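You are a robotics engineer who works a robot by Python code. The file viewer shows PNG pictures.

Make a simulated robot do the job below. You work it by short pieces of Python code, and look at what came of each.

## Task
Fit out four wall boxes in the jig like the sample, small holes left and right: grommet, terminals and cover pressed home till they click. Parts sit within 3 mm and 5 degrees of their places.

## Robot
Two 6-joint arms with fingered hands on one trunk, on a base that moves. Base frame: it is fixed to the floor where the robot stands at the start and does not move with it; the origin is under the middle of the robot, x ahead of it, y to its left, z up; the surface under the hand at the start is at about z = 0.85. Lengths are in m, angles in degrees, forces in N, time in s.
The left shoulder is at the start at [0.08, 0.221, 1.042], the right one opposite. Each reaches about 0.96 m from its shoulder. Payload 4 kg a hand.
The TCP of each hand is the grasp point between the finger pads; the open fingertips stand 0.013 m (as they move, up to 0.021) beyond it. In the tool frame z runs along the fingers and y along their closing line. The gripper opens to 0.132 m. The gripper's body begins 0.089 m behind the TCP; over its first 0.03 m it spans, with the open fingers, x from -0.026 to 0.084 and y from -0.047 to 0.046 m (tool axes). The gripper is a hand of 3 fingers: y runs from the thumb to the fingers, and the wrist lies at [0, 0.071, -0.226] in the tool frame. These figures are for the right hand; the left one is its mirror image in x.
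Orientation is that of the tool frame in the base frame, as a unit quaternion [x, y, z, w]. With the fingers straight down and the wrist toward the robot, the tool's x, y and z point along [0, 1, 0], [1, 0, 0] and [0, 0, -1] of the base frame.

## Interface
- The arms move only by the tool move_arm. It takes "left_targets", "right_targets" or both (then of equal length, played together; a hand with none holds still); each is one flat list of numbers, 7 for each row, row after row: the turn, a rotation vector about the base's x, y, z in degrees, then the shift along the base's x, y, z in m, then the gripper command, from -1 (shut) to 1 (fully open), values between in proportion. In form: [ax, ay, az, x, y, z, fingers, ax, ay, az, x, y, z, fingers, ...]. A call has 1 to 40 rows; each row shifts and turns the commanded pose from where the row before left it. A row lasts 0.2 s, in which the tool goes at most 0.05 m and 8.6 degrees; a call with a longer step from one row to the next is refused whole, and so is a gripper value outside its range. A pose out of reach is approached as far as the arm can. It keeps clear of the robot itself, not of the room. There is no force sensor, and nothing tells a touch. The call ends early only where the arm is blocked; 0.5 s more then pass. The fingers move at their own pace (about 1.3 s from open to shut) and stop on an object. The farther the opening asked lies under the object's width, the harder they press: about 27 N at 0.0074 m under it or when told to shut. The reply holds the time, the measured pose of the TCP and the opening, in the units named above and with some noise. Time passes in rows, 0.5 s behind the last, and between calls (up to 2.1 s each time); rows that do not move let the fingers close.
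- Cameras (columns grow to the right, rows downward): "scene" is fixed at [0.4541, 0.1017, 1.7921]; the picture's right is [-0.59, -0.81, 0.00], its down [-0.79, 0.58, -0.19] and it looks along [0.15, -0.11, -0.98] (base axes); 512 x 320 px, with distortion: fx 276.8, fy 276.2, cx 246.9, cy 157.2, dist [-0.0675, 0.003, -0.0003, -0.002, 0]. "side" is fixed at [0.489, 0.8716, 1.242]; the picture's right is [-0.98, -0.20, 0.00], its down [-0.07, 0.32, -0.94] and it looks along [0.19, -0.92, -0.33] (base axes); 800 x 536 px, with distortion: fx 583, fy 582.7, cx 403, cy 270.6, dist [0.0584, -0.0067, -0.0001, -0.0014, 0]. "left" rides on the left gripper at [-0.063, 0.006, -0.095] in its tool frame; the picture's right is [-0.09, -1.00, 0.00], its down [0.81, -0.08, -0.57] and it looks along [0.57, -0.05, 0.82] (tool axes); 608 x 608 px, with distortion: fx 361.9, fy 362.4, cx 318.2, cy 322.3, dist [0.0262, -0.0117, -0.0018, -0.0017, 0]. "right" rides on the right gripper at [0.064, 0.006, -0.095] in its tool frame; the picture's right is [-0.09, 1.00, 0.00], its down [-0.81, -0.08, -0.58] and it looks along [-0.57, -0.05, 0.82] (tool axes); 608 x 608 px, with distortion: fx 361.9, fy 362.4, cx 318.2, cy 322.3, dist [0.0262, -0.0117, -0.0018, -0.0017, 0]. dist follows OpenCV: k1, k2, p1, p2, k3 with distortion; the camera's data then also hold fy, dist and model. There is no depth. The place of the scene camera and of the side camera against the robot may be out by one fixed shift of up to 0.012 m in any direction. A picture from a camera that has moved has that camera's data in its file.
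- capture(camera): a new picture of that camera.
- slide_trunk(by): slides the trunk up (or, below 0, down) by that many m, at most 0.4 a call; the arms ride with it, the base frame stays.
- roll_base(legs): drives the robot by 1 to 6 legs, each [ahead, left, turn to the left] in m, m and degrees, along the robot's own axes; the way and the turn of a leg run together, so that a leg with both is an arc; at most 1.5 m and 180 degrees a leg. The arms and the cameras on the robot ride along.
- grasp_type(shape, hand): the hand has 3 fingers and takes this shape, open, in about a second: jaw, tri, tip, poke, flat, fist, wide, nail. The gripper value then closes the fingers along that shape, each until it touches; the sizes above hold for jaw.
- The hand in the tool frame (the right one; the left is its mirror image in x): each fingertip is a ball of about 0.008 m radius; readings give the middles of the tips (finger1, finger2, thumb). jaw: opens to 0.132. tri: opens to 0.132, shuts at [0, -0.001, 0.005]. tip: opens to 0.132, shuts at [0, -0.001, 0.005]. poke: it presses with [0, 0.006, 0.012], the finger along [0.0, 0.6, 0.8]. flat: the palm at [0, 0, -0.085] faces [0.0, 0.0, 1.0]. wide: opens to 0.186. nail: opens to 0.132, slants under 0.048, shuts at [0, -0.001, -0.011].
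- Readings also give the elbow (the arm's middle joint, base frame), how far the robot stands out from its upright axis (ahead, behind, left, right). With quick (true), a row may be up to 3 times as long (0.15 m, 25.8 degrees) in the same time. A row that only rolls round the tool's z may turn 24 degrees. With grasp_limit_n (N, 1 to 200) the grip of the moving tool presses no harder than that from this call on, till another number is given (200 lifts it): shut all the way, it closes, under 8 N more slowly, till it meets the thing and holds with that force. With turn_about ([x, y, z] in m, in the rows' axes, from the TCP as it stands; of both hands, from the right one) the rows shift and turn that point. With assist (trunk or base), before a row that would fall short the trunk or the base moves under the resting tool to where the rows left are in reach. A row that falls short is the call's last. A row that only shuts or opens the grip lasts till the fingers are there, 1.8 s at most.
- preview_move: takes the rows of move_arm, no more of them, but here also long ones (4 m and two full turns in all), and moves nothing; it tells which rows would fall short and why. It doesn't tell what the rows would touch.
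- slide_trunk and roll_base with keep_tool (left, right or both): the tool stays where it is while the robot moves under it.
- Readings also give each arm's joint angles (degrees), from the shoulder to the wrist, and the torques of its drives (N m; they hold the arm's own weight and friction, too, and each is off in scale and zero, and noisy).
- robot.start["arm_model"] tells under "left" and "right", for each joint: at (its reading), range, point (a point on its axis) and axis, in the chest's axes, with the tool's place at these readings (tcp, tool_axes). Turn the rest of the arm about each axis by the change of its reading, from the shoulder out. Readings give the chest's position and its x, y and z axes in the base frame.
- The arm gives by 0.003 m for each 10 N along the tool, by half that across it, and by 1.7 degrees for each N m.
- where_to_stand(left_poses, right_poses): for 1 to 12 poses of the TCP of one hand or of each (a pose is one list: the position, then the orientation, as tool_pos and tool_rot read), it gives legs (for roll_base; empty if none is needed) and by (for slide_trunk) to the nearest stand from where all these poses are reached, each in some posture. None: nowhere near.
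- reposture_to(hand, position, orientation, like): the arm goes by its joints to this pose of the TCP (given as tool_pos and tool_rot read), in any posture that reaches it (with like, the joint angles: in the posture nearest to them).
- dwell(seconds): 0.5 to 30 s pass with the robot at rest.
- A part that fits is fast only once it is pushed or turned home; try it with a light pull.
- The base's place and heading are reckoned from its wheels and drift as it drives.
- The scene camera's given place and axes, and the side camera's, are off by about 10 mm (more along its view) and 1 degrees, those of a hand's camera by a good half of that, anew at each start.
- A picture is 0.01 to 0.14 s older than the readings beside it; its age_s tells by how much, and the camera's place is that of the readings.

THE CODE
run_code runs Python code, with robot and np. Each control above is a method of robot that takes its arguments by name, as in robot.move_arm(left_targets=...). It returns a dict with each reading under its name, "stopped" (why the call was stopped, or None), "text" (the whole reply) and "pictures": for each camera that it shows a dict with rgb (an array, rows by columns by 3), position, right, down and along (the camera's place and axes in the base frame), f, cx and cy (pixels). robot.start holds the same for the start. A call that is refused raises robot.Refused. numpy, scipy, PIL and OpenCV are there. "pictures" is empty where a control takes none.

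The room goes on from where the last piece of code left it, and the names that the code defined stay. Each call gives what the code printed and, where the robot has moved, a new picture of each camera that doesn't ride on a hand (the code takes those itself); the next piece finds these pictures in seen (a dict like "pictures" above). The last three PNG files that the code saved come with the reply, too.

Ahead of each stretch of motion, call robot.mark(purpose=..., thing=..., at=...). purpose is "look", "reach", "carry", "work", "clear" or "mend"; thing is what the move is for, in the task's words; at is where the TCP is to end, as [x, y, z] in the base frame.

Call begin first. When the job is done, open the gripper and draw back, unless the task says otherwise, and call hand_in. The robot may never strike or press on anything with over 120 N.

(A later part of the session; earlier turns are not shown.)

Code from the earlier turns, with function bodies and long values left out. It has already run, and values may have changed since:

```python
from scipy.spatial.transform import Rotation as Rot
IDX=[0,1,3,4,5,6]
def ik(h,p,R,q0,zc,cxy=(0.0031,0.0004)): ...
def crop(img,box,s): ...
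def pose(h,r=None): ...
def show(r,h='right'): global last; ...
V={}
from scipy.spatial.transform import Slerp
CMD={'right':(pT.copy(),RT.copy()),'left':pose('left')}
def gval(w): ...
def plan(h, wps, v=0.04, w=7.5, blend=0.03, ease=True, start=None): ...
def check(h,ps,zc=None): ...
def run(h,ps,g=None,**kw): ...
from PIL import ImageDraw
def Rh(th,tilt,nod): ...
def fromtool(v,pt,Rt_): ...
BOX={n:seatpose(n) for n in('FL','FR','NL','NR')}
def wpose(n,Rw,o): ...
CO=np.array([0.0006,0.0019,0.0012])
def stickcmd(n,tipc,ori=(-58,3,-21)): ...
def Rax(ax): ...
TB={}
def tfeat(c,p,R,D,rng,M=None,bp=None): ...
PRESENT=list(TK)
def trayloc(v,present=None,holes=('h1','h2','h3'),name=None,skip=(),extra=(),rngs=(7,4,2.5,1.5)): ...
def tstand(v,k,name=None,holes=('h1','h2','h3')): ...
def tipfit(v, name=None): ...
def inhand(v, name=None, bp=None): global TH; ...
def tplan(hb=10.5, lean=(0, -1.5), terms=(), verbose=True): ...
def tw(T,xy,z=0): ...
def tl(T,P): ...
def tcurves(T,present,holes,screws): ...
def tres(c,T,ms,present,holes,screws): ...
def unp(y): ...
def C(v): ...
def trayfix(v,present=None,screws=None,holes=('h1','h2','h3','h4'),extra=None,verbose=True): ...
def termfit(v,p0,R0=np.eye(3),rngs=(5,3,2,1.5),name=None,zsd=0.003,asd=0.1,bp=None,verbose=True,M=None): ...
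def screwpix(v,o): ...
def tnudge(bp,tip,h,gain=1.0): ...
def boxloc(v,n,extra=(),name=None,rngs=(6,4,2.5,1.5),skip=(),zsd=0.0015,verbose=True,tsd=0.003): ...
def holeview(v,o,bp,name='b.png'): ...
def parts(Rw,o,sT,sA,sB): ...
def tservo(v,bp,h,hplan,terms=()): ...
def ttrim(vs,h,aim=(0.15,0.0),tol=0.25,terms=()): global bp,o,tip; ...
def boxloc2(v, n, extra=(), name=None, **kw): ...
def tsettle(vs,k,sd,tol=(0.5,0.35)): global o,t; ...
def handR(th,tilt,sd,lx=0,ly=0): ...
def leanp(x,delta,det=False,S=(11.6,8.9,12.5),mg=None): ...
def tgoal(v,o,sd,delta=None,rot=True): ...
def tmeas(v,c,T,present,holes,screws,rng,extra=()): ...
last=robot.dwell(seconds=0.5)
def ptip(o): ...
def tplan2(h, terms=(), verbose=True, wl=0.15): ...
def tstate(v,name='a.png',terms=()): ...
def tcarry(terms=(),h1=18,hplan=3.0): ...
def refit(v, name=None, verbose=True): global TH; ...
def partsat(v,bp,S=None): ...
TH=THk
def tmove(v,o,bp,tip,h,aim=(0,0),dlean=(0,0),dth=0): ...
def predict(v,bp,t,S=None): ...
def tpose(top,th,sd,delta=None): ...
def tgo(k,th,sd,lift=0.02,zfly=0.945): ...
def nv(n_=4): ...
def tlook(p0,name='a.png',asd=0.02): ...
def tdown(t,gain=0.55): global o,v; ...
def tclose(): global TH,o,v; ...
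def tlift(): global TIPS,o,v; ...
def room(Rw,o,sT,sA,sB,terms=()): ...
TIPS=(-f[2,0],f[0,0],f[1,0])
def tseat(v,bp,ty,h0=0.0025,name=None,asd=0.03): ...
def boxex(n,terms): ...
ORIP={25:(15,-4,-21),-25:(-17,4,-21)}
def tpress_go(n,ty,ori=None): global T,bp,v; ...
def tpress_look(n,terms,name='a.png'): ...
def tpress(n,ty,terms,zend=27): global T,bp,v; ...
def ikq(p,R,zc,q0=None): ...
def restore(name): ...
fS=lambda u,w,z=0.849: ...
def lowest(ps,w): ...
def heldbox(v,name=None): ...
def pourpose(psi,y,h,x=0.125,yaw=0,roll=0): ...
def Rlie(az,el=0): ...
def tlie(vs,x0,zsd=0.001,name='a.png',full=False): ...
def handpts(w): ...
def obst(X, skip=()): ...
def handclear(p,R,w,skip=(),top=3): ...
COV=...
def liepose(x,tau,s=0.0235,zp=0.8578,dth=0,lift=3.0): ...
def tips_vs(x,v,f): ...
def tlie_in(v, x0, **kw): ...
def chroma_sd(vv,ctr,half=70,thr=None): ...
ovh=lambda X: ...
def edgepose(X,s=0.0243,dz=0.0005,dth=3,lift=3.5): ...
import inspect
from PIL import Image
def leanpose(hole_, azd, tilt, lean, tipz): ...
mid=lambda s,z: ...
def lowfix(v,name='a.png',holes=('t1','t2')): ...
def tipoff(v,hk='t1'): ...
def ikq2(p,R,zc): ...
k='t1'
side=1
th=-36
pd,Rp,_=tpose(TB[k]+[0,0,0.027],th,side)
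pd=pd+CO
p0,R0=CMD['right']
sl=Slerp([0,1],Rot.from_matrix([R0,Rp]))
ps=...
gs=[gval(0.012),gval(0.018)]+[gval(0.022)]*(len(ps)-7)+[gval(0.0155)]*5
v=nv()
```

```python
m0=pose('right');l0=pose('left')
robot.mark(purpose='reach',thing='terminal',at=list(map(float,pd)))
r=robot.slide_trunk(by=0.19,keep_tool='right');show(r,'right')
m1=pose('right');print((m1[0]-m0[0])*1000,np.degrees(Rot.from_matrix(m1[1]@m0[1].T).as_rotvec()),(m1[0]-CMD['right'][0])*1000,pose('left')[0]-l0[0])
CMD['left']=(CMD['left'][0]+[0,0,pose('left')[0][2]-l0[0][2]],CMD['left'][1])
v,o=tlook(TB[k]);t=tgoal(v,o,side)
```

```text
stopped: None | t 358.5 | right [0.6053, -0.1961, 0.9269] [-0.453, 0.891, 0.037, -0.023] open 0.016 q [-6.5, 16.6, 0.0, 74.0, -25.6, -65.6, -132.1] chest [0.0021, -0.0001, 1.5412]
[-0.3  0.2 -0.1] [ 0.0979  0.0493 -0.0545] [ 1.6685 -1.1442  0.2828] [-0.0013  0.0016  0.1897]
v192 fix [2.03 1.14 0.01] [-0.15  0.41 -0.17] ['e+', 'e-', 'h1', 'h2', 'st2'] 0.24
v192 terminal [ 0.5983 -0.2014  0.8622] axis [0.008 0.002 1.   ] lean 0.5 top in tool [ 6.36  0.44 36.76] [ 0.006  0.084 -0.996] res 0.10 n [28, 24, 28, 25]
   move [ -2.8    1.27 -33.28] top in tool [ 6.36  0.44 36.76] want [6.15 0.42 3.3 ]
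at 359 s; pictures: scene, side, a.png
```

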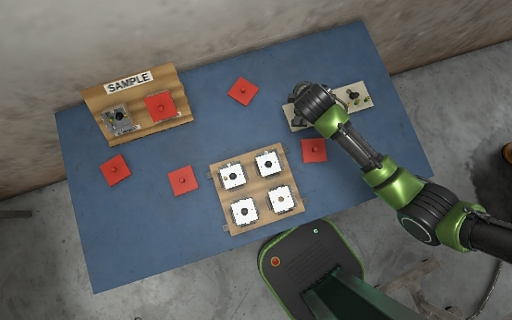

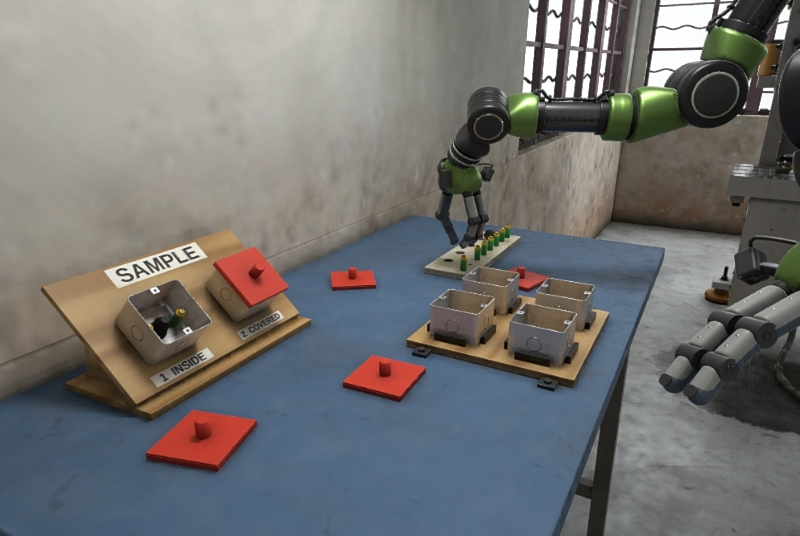

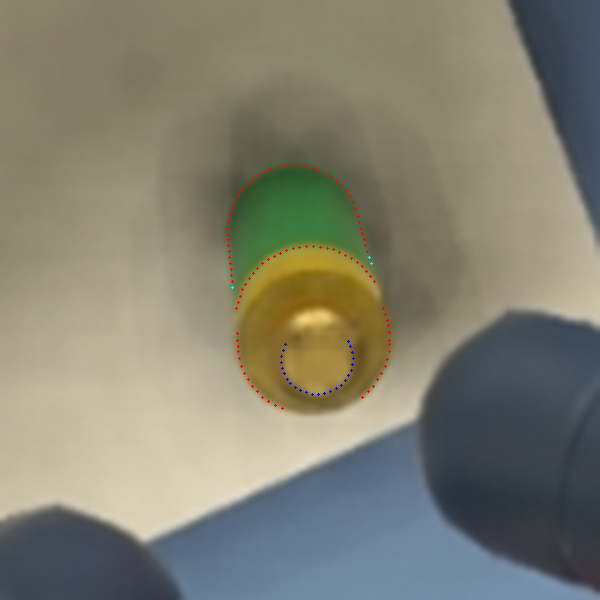

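```python
e=t[0]-CMD['right'][0];p=CMD['right'][0]+e*[0.8,0.8,1]
run('right',[(p+[0,0,z],t[1]) for z in (0.024,0.014)])
v,o=tlook(o[0]);t=tgoal(v,o,side)
ok=tdown(t);print(ok)
```

```text
stopped: None | t 359.5 | right [0.6044, -0.1964, 0.9069] [-0.453, 0.891, 0.036, -0.019] open 0.016 q [-6.6, 16.5, 0.0, 70.9, -26.4, -62.3, -130.2] chest [0.0023, -0.0001, 1.5412]
   meas-cmd mm [ 3.  -2.5 -0.4] deg [-0.23 -0.   -0.22] tq [0.29, 13.17, -0.91, 6.99, -0.37, 0.4, -0.02]
v193 fix [2.15 0.76 1.07] [-0.33  0.43 -0.23] ['e+', 'e-', 'h1', 'h2', 'st2'] 0.29
v193 terminal [ 0.5983 -0.2015  0.8622] axis [0.004 0.005 1.   ] lean 0.4 top in tool [ 6.39  0.15 16.81] [ 0.003  0.081 -0.997] res 0.09 n [28, 34, 28, 0]
   move [ -0.9    0.18 -13.46] top in tool [ 6.39  0.15 16.81] want [6.15 0.42 3.3 ]
stopped: None | t 360.6 | right [0.6019, -0.1945, 0.895] [-0.453, 0.89, 0.039, -0.02] open 0.016 q [-6.5, 17.0, 0.0, 68.0, -26.5, -60.5, -129.2] chest [0.0021, -0.0001, 1.5413]
   meas-cmd mm [ 1.  -0.7  1.1] deg [-0.34  0.21 -0.22] tq [-0.21, 13.69, -1.14, 6.33, -0.36, 0.44, 0.06]
v194 fix [-0.28 -0.16 -0.49] [-0.01  0.03 -0.09] ['e+', 'e-', 'h1', 'st2'] 0.14
v194 terminal [ 0.5983 -0.2014  0.8622] axis [ 0.001 -0.001  1.   ] lean 0.1 top in tool [6.49 0.39 4.1 ] [ 0.     0.087 -0.996] res 0.08 n [28, 43, 28, 0]
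   move [-0.24 -0.26 -0.8 ] top in tool [6.49 0.39 4.1 ] want [6.14 0.43 3.3 ]
stopped: None | t 361.2 | right [0.6032, -0.1962, 0.8935] [-0.453, 0.89, 0.039, -0.02] open 0.016 q [-6.5, 16.9, 0.0, 68.0, -26.5, -60.3, -129.2] chest [0.0021, -0.0001, 1.5413]
   meas-cmd mm [ 2.5 -2.1  0.4] deg [-0.34  0.21 -0.22] tq [0.28, 12.91, -1.58, 7.14, -0.2, 0.4, -0.07]
v195 fix [0.55 0.34 0.09] [-0.    0.01 -0.08] ['e+', 'e-', 'h1', 'st2'] 0.15
v195 terminal [ 0.5982 -0.2015  0.8622] axis [-0.    -0.001  1.   ] lean 0.0 top in tool [5.86 0.24 2.97] [ 0.     0.086 -0.996] res 0.10 n [28, 43, 28, 24]
   move [0.34 0.09 0.3 ] top in tool [5.86 0.24 2.97] want [6.14 0.42 3.3 ]
True
at 361 s; pictures: scene, side, a.png
```

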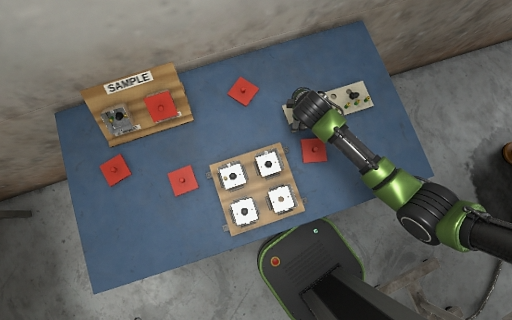

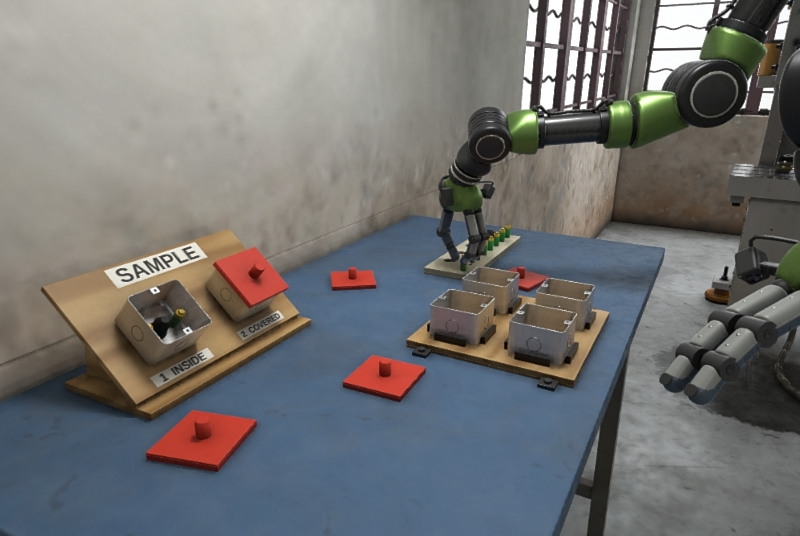

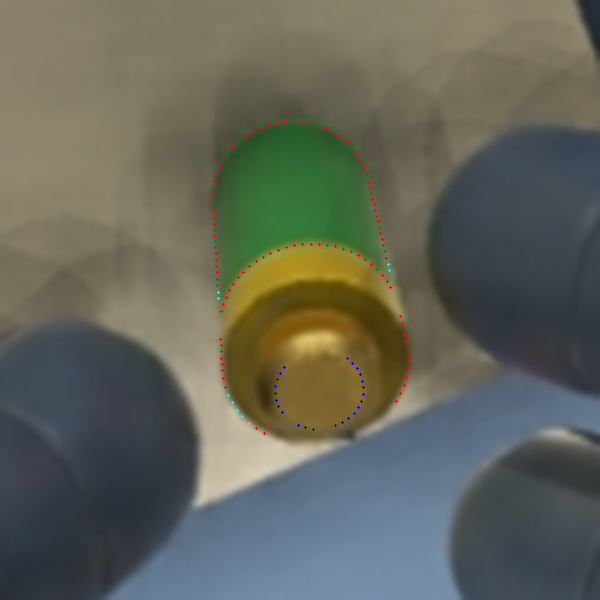

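```python
f=tclose();crop(C(v)['rgb'],(250,220,400,370),5).save('b.png')
ok=tlift();print(ok,TIPS,TH[0]*1000,TH[1][:,2])
```

```text
stopped: None | t 362.3 | right [0.6031, -0.1964, 0.8935] [-0.453, 0.89, 0.039, -0.02] open 0.0067 q [-6.4, 16.9, 0.0, 68.1, -26.5, -60.3, -129.2] chest [0.0022, -0.0001, 1.5413]
   meas-cmd mm [ 2.4 -2.3  0.4] deg [-0.34  0.21 -0.22] tq [-0.01, 13.31, -2.09, 7.0, -0.21, 0.32, 0.08]
v196 fix [0.52 0.32 0.11] [-0.01  0.02 -0.08] ['e+', 'e-', 'h1', 'st2'] 0.13
v196 terminal [ 0.5981 -0.2014  0.8622] axis [0.007 0.012 1.   ] lean 0.8 top in tool [5.32 0.53 3.02] [-0.014  0.088 -0.996] res 0.09 n [28, 20, 21, 26]
(array([316.64, 291.29]), np.float64(3.02), 0.13)
   tips A,B,T (y,z) [[12.18, 4.44], [11.33, 5.79], [-12.92, 4.4]] read [ 12.6  10.7 -13.3]
stopped: None | t 363.5 | right [0.6025, -0.1968, 0.9094] [-0.453, 0.89, 0.039, -0.019] open 0.0067 q [-6.4, 16.3, 0.0, 71.6, -25.8, -63.0, -130.7] chest [0.002, -0.0001, 1.5413]
   meas-cmd mm [ 1.8 -2.7  0.3] deg [-0.29  0.11 -0.22] tq [0.05, 12.74, -1.7, 7.42, -0.19, 0.18, -0.07]
v197 fix [ 0.96  0.53 -0.1 ] [-0.25  0.48 -0.19] ['e+', 'e-', 'h1', 'h2', 'st1', 'st2'] 0.22
v197 terminal [ 0.5981 -0.2016  0.8788] axis [0.013 0.017 1.   ] lean 1.3 top in tool [5.23 0.39 3.01] [-0.015  0.089 -0.996] res 0.09 n [28, 20, 21, 25]
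   screw (array([316.23, 291.53]), np.float64(3.05), 0.13)
   tips A,B,T (y,z) [[11.82, 4.37], [11.25, 5.94], [-12.76, 4.08]] read [ 12.6  10.7 -13.3]
True (np.float64(12.759913811809506), np.float64(11.815894672280738), np.float64(11.251921920606543)) [ 5.6268 -2.0217 29.8953] [-0.0148  0.0894 -0.9959]
at 363 s; pictures: scene, side, b.png, a.png
```

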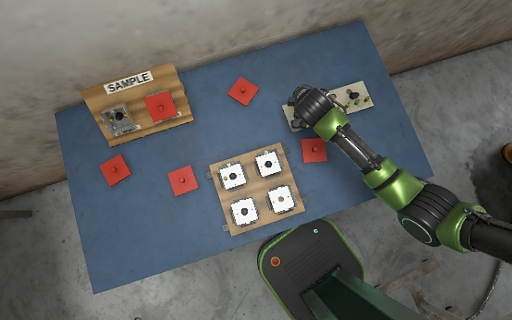

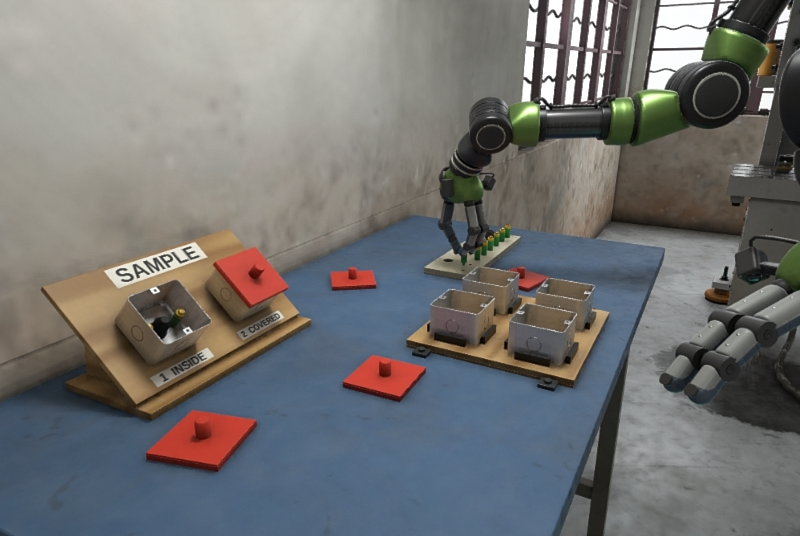

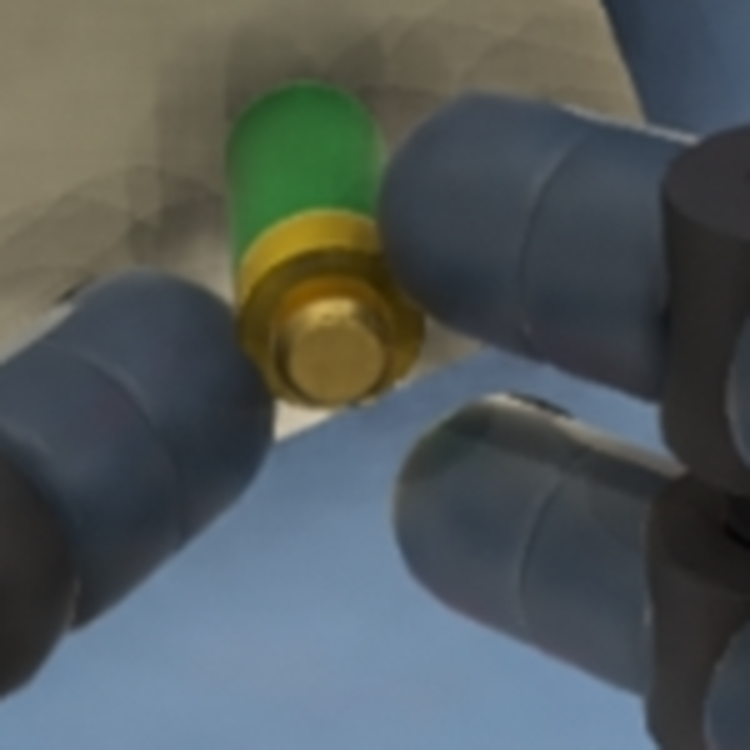

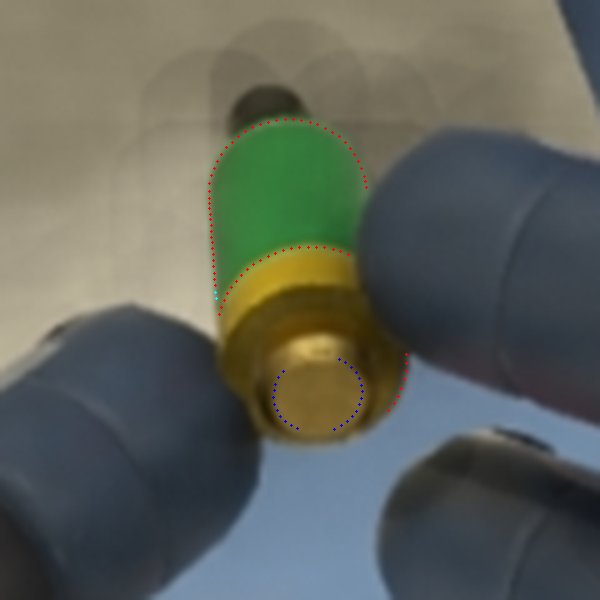

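```python
terms=(25,)
for h_ in (7,5,3): tplan2(h_,terms)
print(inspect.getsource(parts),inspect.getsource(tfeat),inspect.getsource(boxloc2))
```

```text
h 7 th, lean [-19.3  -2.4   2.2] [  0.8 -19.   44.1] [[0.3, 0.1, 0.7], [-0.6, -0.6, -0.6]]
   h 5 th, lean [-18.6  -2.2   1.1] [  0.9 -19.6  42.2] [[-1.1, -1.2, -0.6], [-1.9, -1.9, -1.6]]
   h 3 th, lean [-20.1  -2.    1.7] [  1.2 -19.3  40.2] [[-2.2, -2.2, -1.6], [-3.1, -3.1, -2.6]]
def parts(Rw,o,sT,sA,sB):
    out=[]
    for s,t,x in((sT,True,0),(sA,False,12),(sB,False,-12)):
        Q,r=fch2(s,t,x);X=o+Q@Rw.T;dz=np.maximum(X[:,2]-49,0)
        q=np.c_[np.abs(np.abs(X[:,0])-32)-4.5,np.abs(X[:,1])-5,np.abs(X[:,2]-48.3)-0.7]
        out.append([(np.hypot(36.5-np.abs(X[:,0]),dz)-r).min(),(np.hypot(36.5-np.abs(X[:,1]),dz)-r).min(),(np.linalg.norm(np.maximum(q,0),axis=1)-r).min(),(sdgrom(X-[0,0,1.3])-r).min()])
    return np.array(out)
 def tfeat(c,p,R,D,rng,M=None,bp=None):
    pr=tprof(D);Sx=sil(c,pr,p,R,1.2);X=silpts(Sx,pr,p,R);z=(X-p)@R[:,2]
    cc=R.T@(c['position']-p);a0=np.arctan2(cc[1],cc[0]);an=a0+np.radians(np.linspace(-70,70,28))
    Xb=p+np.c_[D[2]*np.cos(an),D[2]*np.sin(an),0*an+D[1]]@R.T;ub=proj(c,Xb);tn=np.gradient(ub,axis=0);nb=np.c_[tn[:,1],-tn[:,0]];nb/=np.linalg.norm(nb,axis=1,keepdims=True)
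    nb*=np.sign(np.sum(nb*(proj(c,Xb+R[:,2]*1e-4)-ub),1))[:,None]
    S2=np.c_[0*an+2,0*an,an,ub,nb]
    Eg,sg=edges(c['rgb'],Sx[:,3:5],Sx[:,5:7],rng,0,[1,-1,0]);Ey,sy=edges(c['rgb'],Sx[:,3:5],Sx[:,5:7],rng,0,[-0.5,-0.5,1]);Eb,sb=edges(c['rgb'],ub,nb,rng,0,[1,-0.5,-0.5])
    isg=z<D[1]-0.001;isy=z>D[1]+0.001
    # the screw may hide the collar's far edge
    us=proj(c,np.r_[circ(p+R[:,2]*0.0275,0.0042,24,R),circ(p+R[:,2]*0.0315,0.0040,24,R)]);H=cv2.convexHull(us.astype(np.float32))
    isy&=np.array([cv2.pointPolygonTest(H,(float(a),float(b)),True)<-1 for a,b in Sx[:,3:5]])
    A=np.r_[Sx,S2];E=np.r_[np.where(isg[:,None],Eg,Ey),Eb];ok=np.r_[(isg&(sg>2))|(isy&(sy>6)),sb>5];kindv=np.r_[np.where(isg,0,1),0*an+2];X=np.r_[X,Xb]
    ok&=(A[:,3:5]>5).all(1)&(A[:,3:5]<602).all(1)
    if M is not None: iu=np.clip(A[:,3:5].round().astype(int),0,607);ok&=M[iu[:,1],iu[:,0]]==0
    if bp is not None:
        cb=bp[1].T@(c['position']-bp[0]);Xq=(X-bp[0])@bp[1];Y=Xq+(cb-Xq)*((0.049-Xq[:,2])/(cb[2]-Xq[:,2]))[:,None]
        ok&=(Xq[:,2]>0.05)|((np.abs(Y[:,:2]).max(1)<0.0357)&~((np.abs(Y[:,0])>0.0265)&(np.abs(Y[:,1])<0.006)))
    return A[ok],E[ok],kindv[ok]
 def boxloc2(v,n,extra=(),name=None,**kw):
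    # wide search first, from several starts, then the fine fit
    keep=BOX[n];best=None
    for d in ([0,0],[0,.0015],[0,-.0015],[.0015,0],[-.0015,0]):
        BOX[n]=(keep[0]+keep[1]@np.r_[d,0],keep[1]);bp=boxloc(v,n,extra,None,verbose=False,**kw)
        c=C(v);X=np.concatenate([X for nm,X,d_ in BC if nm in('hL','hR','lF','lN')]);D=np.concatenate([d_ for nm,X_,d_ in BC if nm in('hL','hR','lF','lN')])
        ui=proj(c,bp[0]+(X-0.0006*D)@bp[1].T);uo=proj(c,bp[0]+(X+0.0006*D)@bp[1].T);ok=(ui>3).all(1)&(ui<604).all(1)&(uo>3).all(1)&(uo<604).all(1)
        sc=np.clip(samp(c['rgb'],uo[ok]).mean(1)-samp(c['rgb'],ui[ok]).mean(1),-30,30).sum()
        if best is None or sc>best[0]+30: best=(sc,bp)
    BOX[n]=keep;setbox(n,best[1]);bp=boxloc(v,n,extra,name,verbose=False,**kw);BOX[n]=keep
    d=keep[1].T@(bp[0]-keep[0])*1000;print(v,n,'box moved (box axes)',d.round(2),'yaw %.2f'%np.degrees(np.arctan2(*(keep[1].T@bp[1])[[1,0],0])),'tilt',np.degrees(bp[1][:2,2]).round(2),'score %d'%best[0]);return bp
at 363 s; pictures: none, as the robot has not moved
```

```python
ps=tcarry(terms,h1=45,hplan=7.0);run('right',ps)
v=nv();o,bp,tip=tstate(v,'b.png',terms);o=inhand(v,'a.png',bp)
```

```text
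h 7.0 th, lean [-19.3  -2.4   2.2] [  0.8 -19.   44.1] [[0.3, 0.1, 0.7], [-0.6, -0.6, -0.6]]
ik err 0.0000 min [ -36.   15.   62.  -37.  -81. -132.] max [  -7.   26.   82.  -25.  -65. -104.]
stopped: None | t 367.0 | right [0.5691, 0.0616, 0.9457] [-0.456, 0.89, 0.013, -0.013] open 0.0062 q [-36.0, 26.4, 0.0, 62.0, -36.8, -78.0, -104.0] chest [0.0023, 0.0017, 1.5416]
   meas-cmd mm [ 1.9 -0.2  0. ] deg [-0.27  0.03 -0.11] tq [0.5, 15.74, -1.33, 7.03, -0.39, 0.16, 0.0]
v198 terminal [0.5659 0.0528 0.9146] axis [0.015 0.045 0.999] lean 2.7 top in tool [5.07 0.14 2.98] [-0.037  0.051 -0.998] res 0.07 n [25, 19, 17, 23]
   screw (array([315.19, 292.36]), np.float64(3.06), 0.19)
v198 FL box moved (box axes) [ 2.1  -2.53  0.5 ] yaw 0.04 tilt [0.   0.14] score 15
   pin tip from hole [ 0.04  1.19 44.47] lean [0.1 2.6] tcp [  2.1 -17.6  81.6] room [20.9 20.7 26.1] [20.3 21.  24.6]
v198 terminal [0.5659 0.0528 0.9146] axis [0.015 0.045 0.999] lean 2.7 top in tool [5.07 0.14 2.98] [-0.037  0.051 -0.998] res 0.07 n [25, 19, 17, 23]
   screw (array([315.19, 292.36]), np.float64(3.06), 0.19)
at 367 s; pictures: scene, side, b.png, a.png
```

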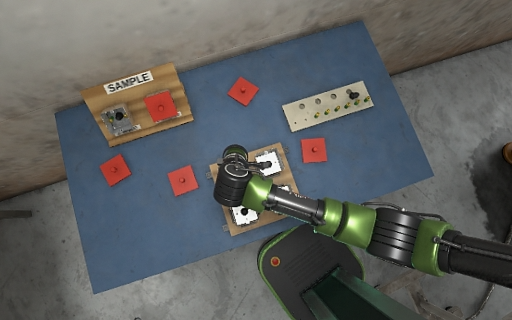

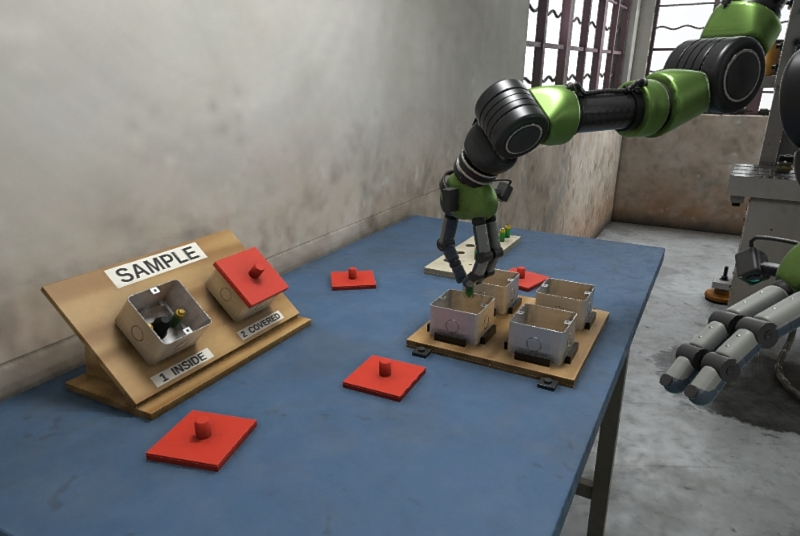

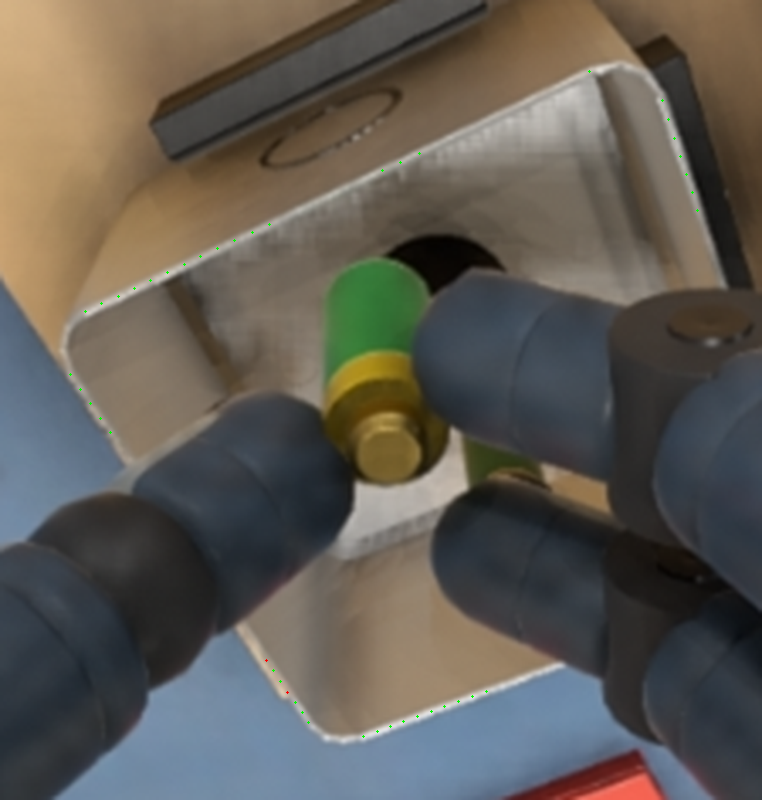

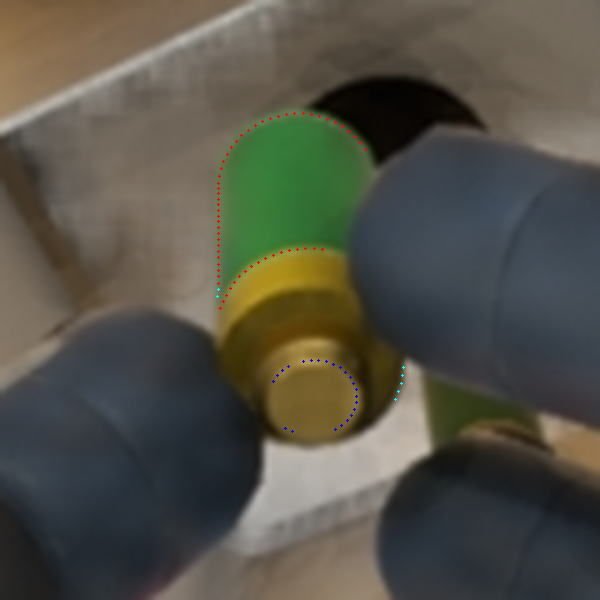

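```python
for i in range(100,150):
    q='v%d'%i
    if q in V:
        p,R=V[q]['tool'];rd=V[q]['read'];print(q,p.round(3),'t',rd.get('time'),'open',rd.get('right_opening'),np.array(rd['right_fingertips'])[:,1]*1000)
print(list(last.keys()))
```

```text
v100 [0.578 0.096 0.908] t None open 0.0073 [ 11.1  11.8 -13.6]
v101 [0.578 0.096 0.908] t None open 0.0075 [ 10.   11.8 -11.9]
v102 [ 0.523 -0.459  0.905] t None open 0.0086 [ 10.   12.1 -11.9]
v103 [ 0.519 -0.461  0.896] t None open 0.0086 [ 10.   12.1 -11.9]
v104 [ 0.519 -0.461  0.896] t None open 0.0081 [ 10.   12.1 -11.9]
v105 [ 0.519 -0.461  0.896] t None open 0.0098 [ 10.   13.5 -12.9]
v106 [ 0.519 -0.461  0.896] t None open 0.0135 [ 13.7  14.8 -16.4]
v107 [ 0.52  -0.461  0.897] t None open 0.0177 [ 15.7  16.3 -18.5]
v108 [ 0.518 -0.461  0.898] t None open 0.0177 [ 15.7  16.3 -18.5]
v109 [ 0.52  -0.461  0.897] t None open 0.0177 [ 15.7  16.3 -18.5]
v110 [ 0.52  -0.461  0.898] t None open 0.0088 [ 10.4   9.4 -11.4]
v111 [ 0.521 -0.462  0.902] t None open 0.0081 [ 10.4   8.8 -11.4]
v112 [ 0.521 -0.462  0.902] t None open 0.0081 [ 10.4   8.8 -11.4]
v113 [ 0.519 -0.462  0.897] t None open 0.0157 [ 16.   14.9 -16.1]
v114 [ 0.52  -0.46   0.898] t None open 0.0157 [ 16.   14.9 -16.1]
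v115 [ 0.52  -0.459  0.898] t None open 0.009 [  9.8  12.  -10.4]
v116 [ 0.519 -0.46   0.901] t None open 0.008 [  8.2  12.8 -10.4]
v117 [ 0.519 -0.46   0.901] t None open 0.0079 [  8.2  12.8 -10.4]
v118 [ 0.521 -0.461  0.901] t None open 0.0079 [  8.2  11.8 -10.4]
v119 [0.581 0.096 0.964] t None open 0.0068 [ 11.5  10.8 -11.8]
v120 [0.581 0.096 0.964] t None open 0.0 [20.5 22.6 20.3]
v121 [ 0.553 -0.183  0.965] t None open 0.0 [22.  22.8 20.3]
v122 [ 0.59  -0.199  0.942] t None open 0.0129 [ 16.2  15.3 -16. ]
v123 [ 0.599 -0.208  0.909] t None open 0.0143 [ 16.2  15.3 -17.8]
v124 [ 0.599 -0.206  0.896] t None open 0.0143 [ 16.2  15.3 -17.8]
v125 [ 0.6   -0.207  0.895] t None open 0.0143 [ 16.2  15.3 -17.8]
v126 [ 0.6   -0.207  0.896] t None open 0.009 [ 10.   10.7 -12.7]
v127 [ 0.6   -0.207  0.896] t None open 0.0078 [ 10.   10.7 -12.7]
v128 [ 0.599 -0.206  0.903] t None open 0.0072 [  9.1  10.7 -12.7]
v129 [ 0.598 -0.209  0.905] t None open 0.0072 [  9.1  10.7 -12.7]
v130 [ 0.598 -0.208  0.901] t None open 0.0072 [  9.1  10.7 -12.7]
v131 [ 0.599 -0.206  0.9  ] t None open 0.0072 [  9.1  10.7 -12.7]
v132 [ 0.598 -0.209  0.903] t None open 0.0072 [  9.1  10.7 -12.7]
v133 [ 0.597 -0.209  0.901] t None open 0.0072 [  9.1  10.7 -12.7]
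v134 [ 0.598 -0.209  0.915] t None open 0.0072 [  9.1  10.7 -12.7]
v135 [0.579 0.096 0.921] t None open 0.0032 [  8.2  10.8 -12.1]
v136 [0.579 0.096 0.921] t None open 0.0032 [  8.2  10.8 -12.1]
v137 [0.579 0.094 0.912] t None open 0.0032 [  8.2  10.8 -12.1]
v138 [0.578 0.096 0.909] t None open 0.0029 [  8.2  10.8 -12.1]
v139 [0.579 0.095 0.907] t None open 0.003 [  8.2  10.8 -12.1]
v140 [0.579 0.095 0.906] t None open 0.0028 [  8.2  10.8 -12.1]
v141 [0.576 0.096 0.906] t None open 0.0035 [  8.3   9.2 -12.1]
v142 [0.576 0.096 0.906] t None open 0.0043 [  7.7   9.2 -12.1]
v143 [0.578 0.095 0.907] t None open 0.0043 [  9.4   9.3 -12.1]
v144 [0.574 0.096 0.908] t None open 0.0043 [  9.4   9.3 -12.1]
v145 [0.574 0.096 0.908] t None open 0.011 [ 12.6  14.  -13.5]
v146 [ 0.588 -0.245  0.906] t None open 0.0168 [ 16.3  16.2 -17.2]
v147 [ 0.589 -0.242  0.895] t None open 0.0168 [ 16.3  16.2 -17.2]
v148 [ 0.587 -0.242  0.894] t None open 0.0168 [ 16.3  16.2 -17.2]
v149 [ 0.587 -0.242  0.894] t None open 0.0099 [ 10.   11.1 -13.3]
['stopped', 'text', 'clock', 'left_tool_pos', 'left_tool_rot', 'left_opening', 'left_shape', 'left_fingertips', 'left_joint angles', 'left_joint torques', 'left_elbow', 'right_tool_pos', 'right_tool_rot', 'right_opening', 'right_shape', 'right_fingertips', 'right_joint angles', 'right_joint torques', 'right_elbow', "right joints allow a turn about the tool's z of", 'trunk travel left (down, up)', 'robot x, y, heading', 'stands out', 'chest position', 'chest axes']
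at 367 s; pictures: none, as the robot has not moved
```

```python
ims=[]
for i in range(149,158):
    q='v%d'%i;p,R=V[q]['tool'];rd=V[q]['read'];print(q,p.round(4),'t',rd['clock'],'open',rd.get('right_opening'),np.array(rd['right_fingertips'])[:,1]*1000)
    a_=np.array([0.0,0.087,-0.996]);T_=(np.array([-6.1,0.4,3.0])/1000-a_*0.027,Rax(a_))
    try:
        o_=termfit(q,*fromtool(q,*T_),zsd=1e-5,asd=0.1,bp=BOX['FL'] if i>150 else None)
    except Exception as e_: print(e_)
    ims.append(np.array(crop(C(q)['rgb'],(270,270,390,390),3)))
Image.fromarray(np.vstack([np.hstack(ims[j:j+3]) for j in (0,3,6)])).save('a.png')
```

```text
v149 [ 0.5871 -0.2421  0.8936] t 261.1 open 0.0099 [ 10.   11.1 -13.3]
v149 terminal [ 0.5886 -0.2382  0.8628] axis [0.01  0.006 1.   ] lean 0.7 top in tool [-6.43 -0.61  2.91] [-0.017  0.083 -0.996] res 0.13 n [18, 14, 19, 34]
v150 [ 0.5878 -0.2424  0.9092] t 262.3 open 0.0099 [ 10.   11.1 -13.3]
v150 terminal [ 0.5889 -0.2377  0.8784] axis [0.013 0.011 1.   ] lean 1.0 top in tool [-6.49 -0.62  2.91] [-0.022  0.082 -0.996] res 0.10 n [18, 13, 18, 34]
v151 [0.5794 0.0942 0.9187] t 267.4 open 0.0099 [ 10.   11.1 -13.3]
v151 terminal [0.5786 0.1015 0.8895] axis [-0.046 -0.026  0.999] lean 3.0 top in tool [-6.56 -0.73  2.95] [-0.02   0.084 -0.996] res 0.14 n [18, 15, 16, 35]
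v152 [0.5774 0.0951 0.9096] t 268.4 open 0.0099 [ 10.   11.1 -13.3]
v152 terminal [0.5764 0.1005 0.878 ] axis [-0.049 -0.022  0.999] lean 3.1 top in tool [-6.53 -0.73  2.95] [-0.022  0.086 -0.996] res 0.11 n [18, 2, 14, 35]
v153 [0.5783 0.0951 0.9072] t 269.0 open 0.0099 [ 10.   11.1 -13.3]
v153 terminal [0.5775 0.1021 0.8761] axis [-0.048 -0.025  0.999] lean 3.1 top in tool [-6.52 -0.8   2.95] [-0.021  0.086 -0.996] res 0.12 n [18, 4, 14, 36]
v154 [0.5785 0.0954 0.9072] t 269.7 open 0.0116 [ 10.   11.1 -13.7]
v154 terminal [0.5777 0.1024 0.8761] axis [-0.046 -0.016  0.999] lean 2.8 top in tool [-6.81 -0.98  2.95] [-0.029  0.082 -0.996] res 0.15 n [18, 8, 15, 36]
v155 [0.5785 0.0953 0.9074] t 270.6 open 0.0137 [ 12.4  11.7 -14.8]
v155 terminal [0.5774 0.1009 0.8763] axis [ 0.012 -0.022  1.   ] lean 1.4 top in tool [-5.06 -2.06  2.82] [-0.018  0.026 -1.   ] res 0.15 n [6, 15, 13, 0]
v156 [0.5098 0.1    0.942 ] t 273.2 open 0.1316 [ 74.4  73.9 -76.2]
v156 terminal [0.4984 0.1083 0.9127] axis [ 0.27  -0.069  0.96 ] lean 16.2 top in tool [-6.1   0.41  3.  ] [ 0.     0.087 -0.996] res 0.00 n [0, 1, 0, 0]
v157 [0.5131 0.1031 0.9281] t 274.8 open 0.1316 [ 74.4  73.9 -72.7]
v157 terminal [0.5095 0.103  0.8988] axis [ 0.23  -0.073  0.97 ] lean 14.0 top in tool [-0.32 -2.77  1.52] [-0.     0.087 -0.996] res 0.00 n [0, 0, 0, 0]
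at 367 s; pictures: a.png
```

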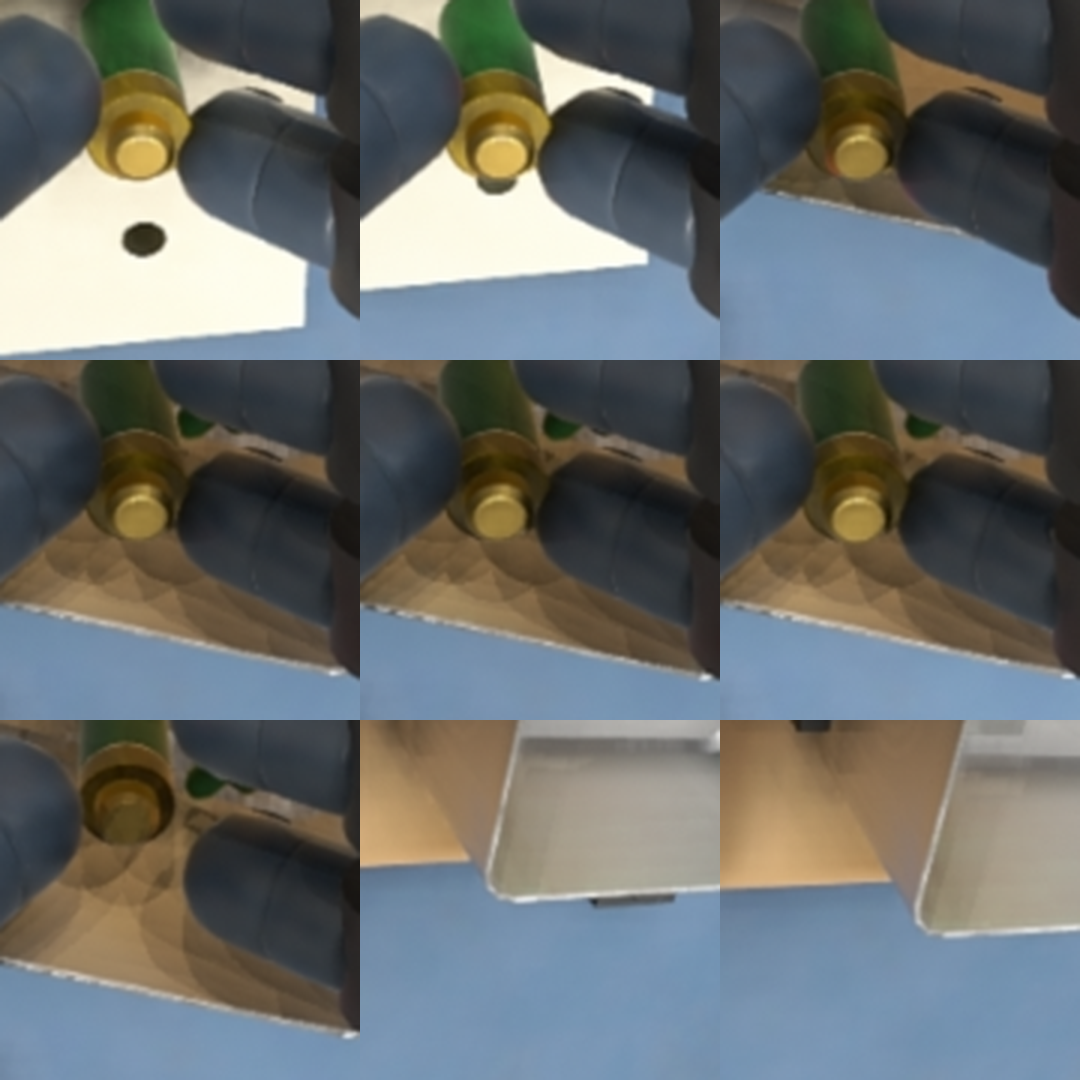

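```python
t=tservo(v,bp,33,7.0,terms);print((t[0]-CMD['right'][0])*1000,np.degrees(Rot.from_matrix(t[1]@CMD['right'][1].T).as_rotvec()))
ps=plan('right',[t],v=0.005,w=1.5,ease=False);run('right',ps)
v=nv();o,bp,tip=tstate(v,'b.png',terms);o=inhand(v,'a.png',bp);f=tipfit(v)
```

```text
h 7.0 th, lean [-18.5  -0.8   1.7] [  1.3 -19.3  44.3] [[0.2, -0.2, 0.8], [-0.7, -0.7, -0.5]]
[ -1.1945  -1.6554 -11.3305] [ 0.744  -1.1804  0.9141]
stopped: None | t 368.2 | right [0.5689, 0.0601, 0.9356] [-0.465, 0.885, 0.015, 0.0] open 0.0061 q [-35.9, 25.1, 0.0, 62.1, -37.0, -75.1, -103.2] chest [0.0023, 0.0017, 1.5416]
   meas-cmd mm [ 2.9 -0.   1.2] deg [-0.11 -0.02  0.13] tq [0.33, 15.46, -1.05, 6.87, -0.37, 0.29, -0.02]
v199 terminal [0.5657 0.0537 0.9031] axis [-0.08   0.01   0.997] lean 4.6 top in tool [5.31 0.47 3.06] [ 0.022  0.1   -0.995] res 0.15 n [19, 16, 18, 23]
   screw (array([316.64, 291.2 ]), np.float64(3.09), 0.1)
v199 FL box moved (box axes) [-0.23 -1.95 -0.14] yaw 0.16 tilt [-0.02  0.02] score 138
   pin tip from hole [ 2.31  1.82 33.65] lean [-4.5 -0.8] tcp [  1.9 -18.8  70.9] room [11.5 10.2 18.5] [10.8 10.5 16.4]
v199 terminal [0.5678 0.056  0.9031] axis [-0.168 -0.087  0.982] lean 10.9 top in tool [5.63 0.5  3.46] [ 0.152  0.117 -0.981] res 0.15 n [21, 11, 18, 0]
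   screw (array([316.25, 289.26]), np.float64(3.64), 0.1)
   tips A,B,T (y,z) [[11.37, 5.04], [11.23, 6.04], [-12.41, 3.92]] read [ 10.8  10.7 -12. ]
at 368 s; pictures: scene, side, b.png, a.png
```

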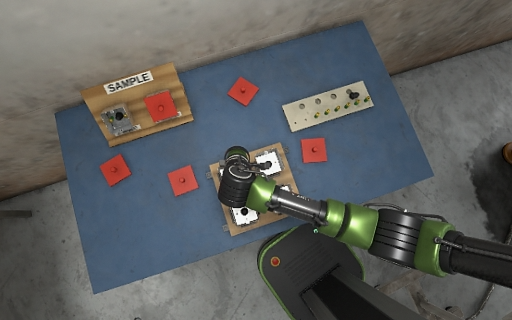

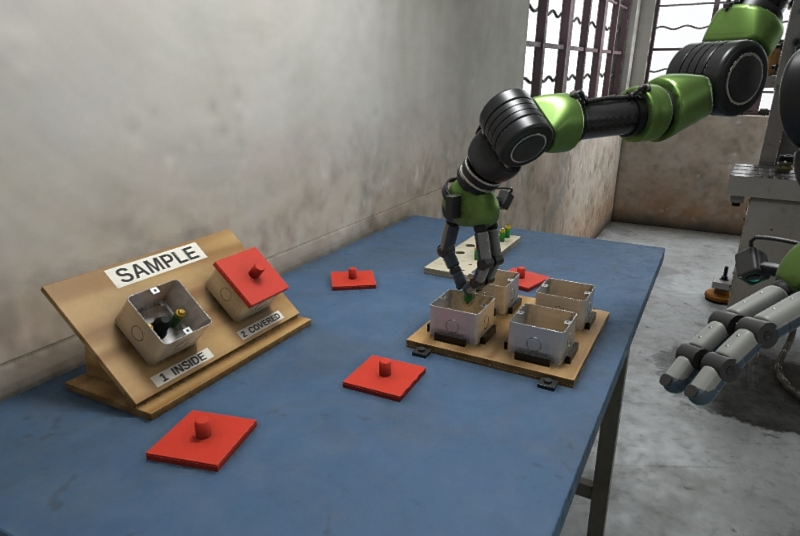

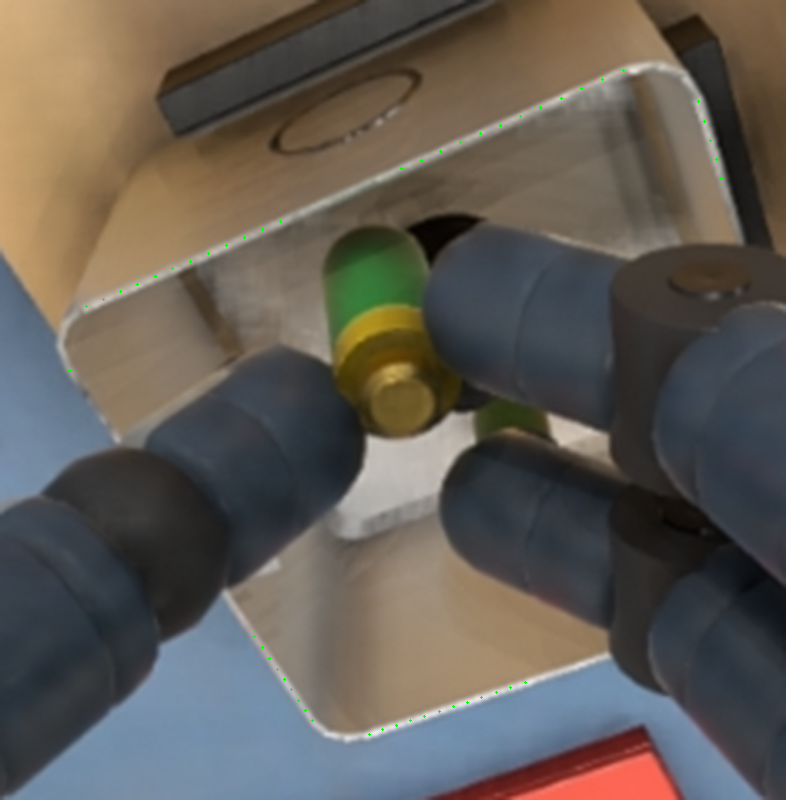

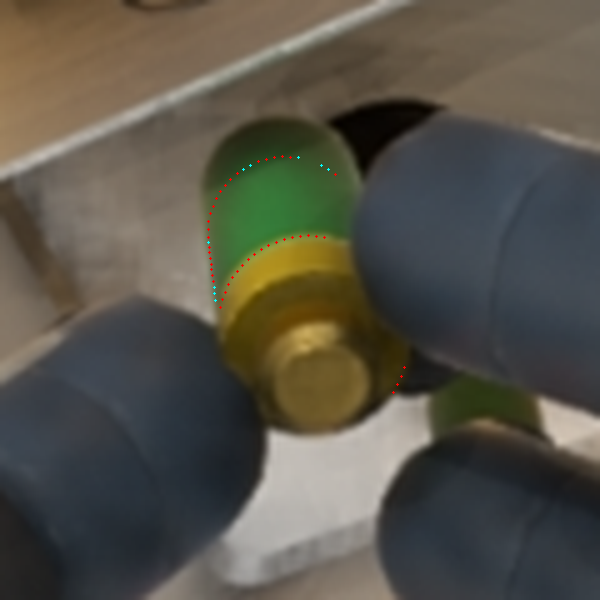

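```python
v=nv()
ims=[]
for q in ('v196','v197','v198','v199',v,v):
    im=crop(C(q)['rgb'],(275,225,365,315),6);d=ImageDraw.Draw(im)
    for g_ in range(0,540,60): d.line([(g_,0),(g_,540)],fill=(255,255,255),width=1) if g_%120==0 else None;d.line([(0,g_),(540,g_)],fill=(255,255,255),width=1) if g_%120==0 else None
    ims.append(np.array(im))
Image.fromarray(np.vstack([np.hstack(ims[j:j+3]) for j in (0,3)])).save('a.png');print(last['clock'])
```

```text
368.2
at 368 s; pictures: a.png
```

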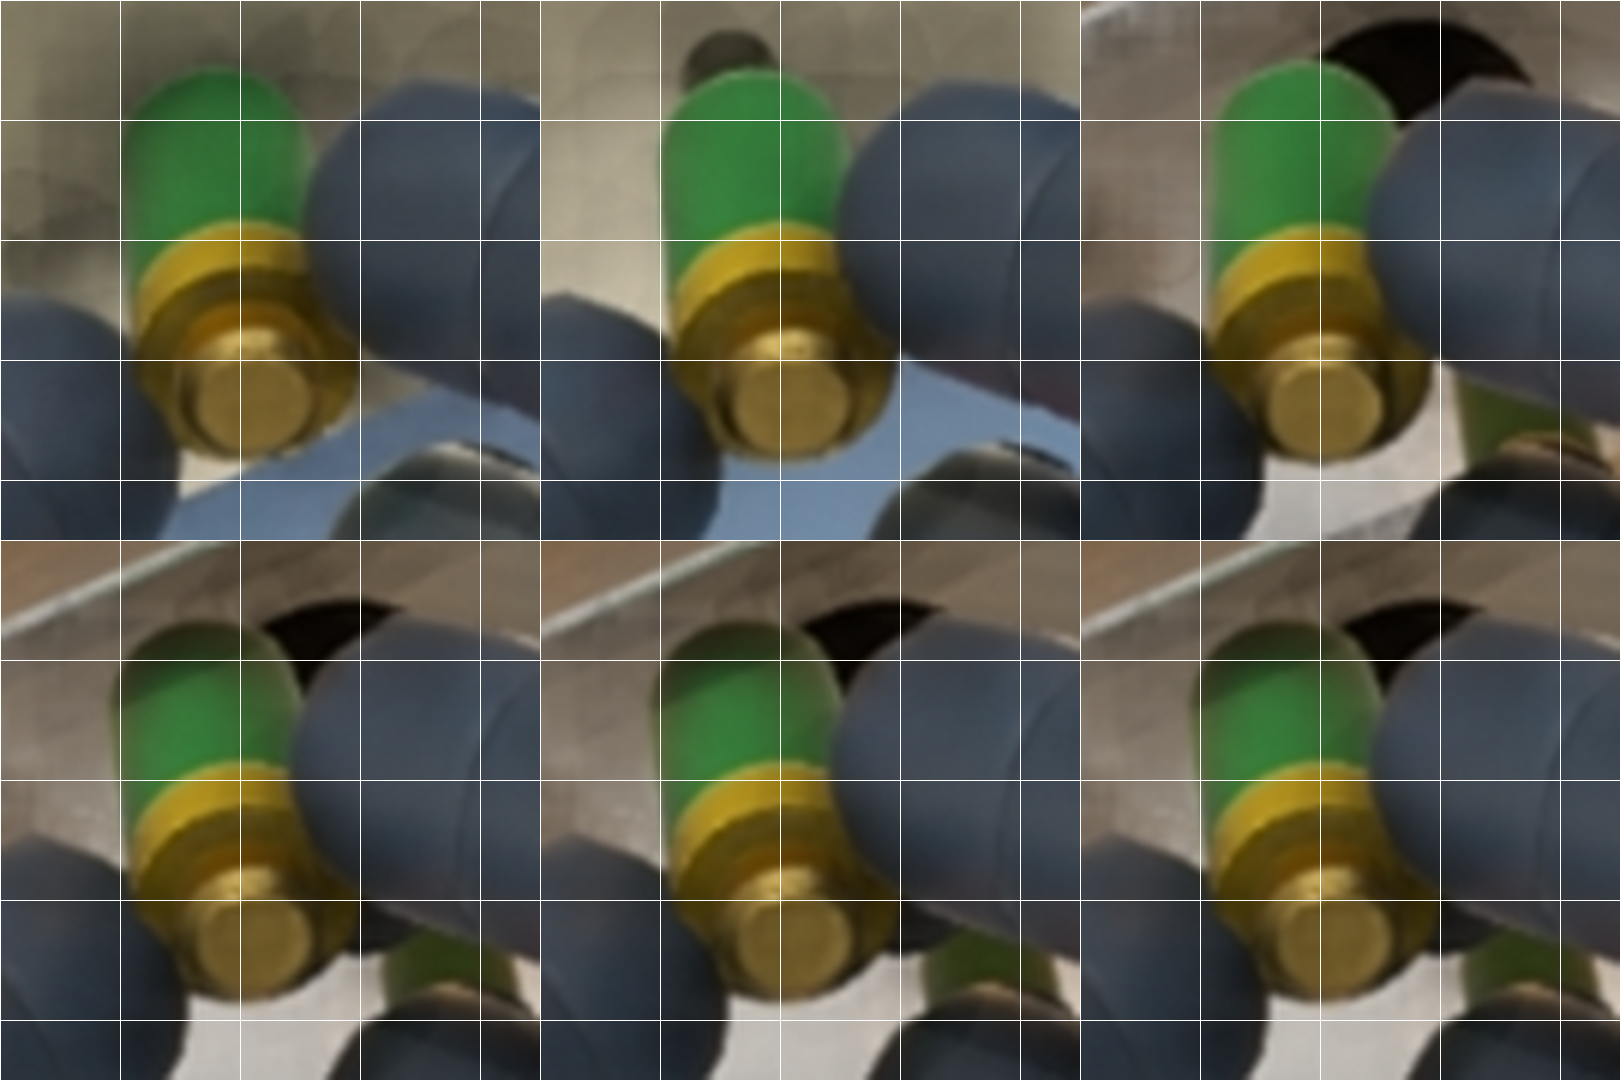

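```python
def sheet(vs,box=(275,225,365,315),s=6,name='a.png'):
    ims=[]
    for q in vs:
        im=crop(C(q)['rgb'],box,s);d=ImageDraw.Draw(im)
        for g_ in range(0,im.width,120): d.line([(g_,0),(g_,im.height)],fill=(255,255,255));d.line([(0,g_),(im.width,g_)],fill=(255,255,255))
        ims.append(np.array(im))
    while len(ims)%3: ims.append(ims[0]*0)
    Image.fromarray(np.vstack([np.hstack(ims[j:j+3]) for j in range(0,len(ims),3)])).save(name)
vs=[v]
for i in range(2):
    r=robot.dwell(seconds=0.7);show(r,'right');vs.append(nv());tipfit(vs[-1])
sheet(vs)
```

```text
stopped: None | t 368.9 | right [0.5689, 0.0599, 0.9354] [-0.465, 0.885, 0.015, 0.0] open 0.0065 q [-35.9, 25.1, 0.0, 62.0, -37.0, -75.1, -103.2] chest [0.0023, 0.0017, 1.5416]
   tips A,B,T (y,z) [[10.76, 4.2], [11.23, 6.04], [-13.02, 4.36]] read [ 10.9  10.7 -12.6]
stopped: None | t 369.6 | right [0.5689, 0.0599, 0.9354] [-0.465, 0.885, 0.015, 0.0] open 0.0065 q [-35.9, 25.1, 0.0, 62.0, -37.0, -75.1, -103.2] chest [0.0023, 0.0017, 1.5416]
   tips A,B,T (y,z) [[10.95, 4.24], [11.23, 6.04], [-12.93, 4.51]] read [ 10.9  10.7 -12.6]
at 370 s; pictures: scene, side, a.png
```

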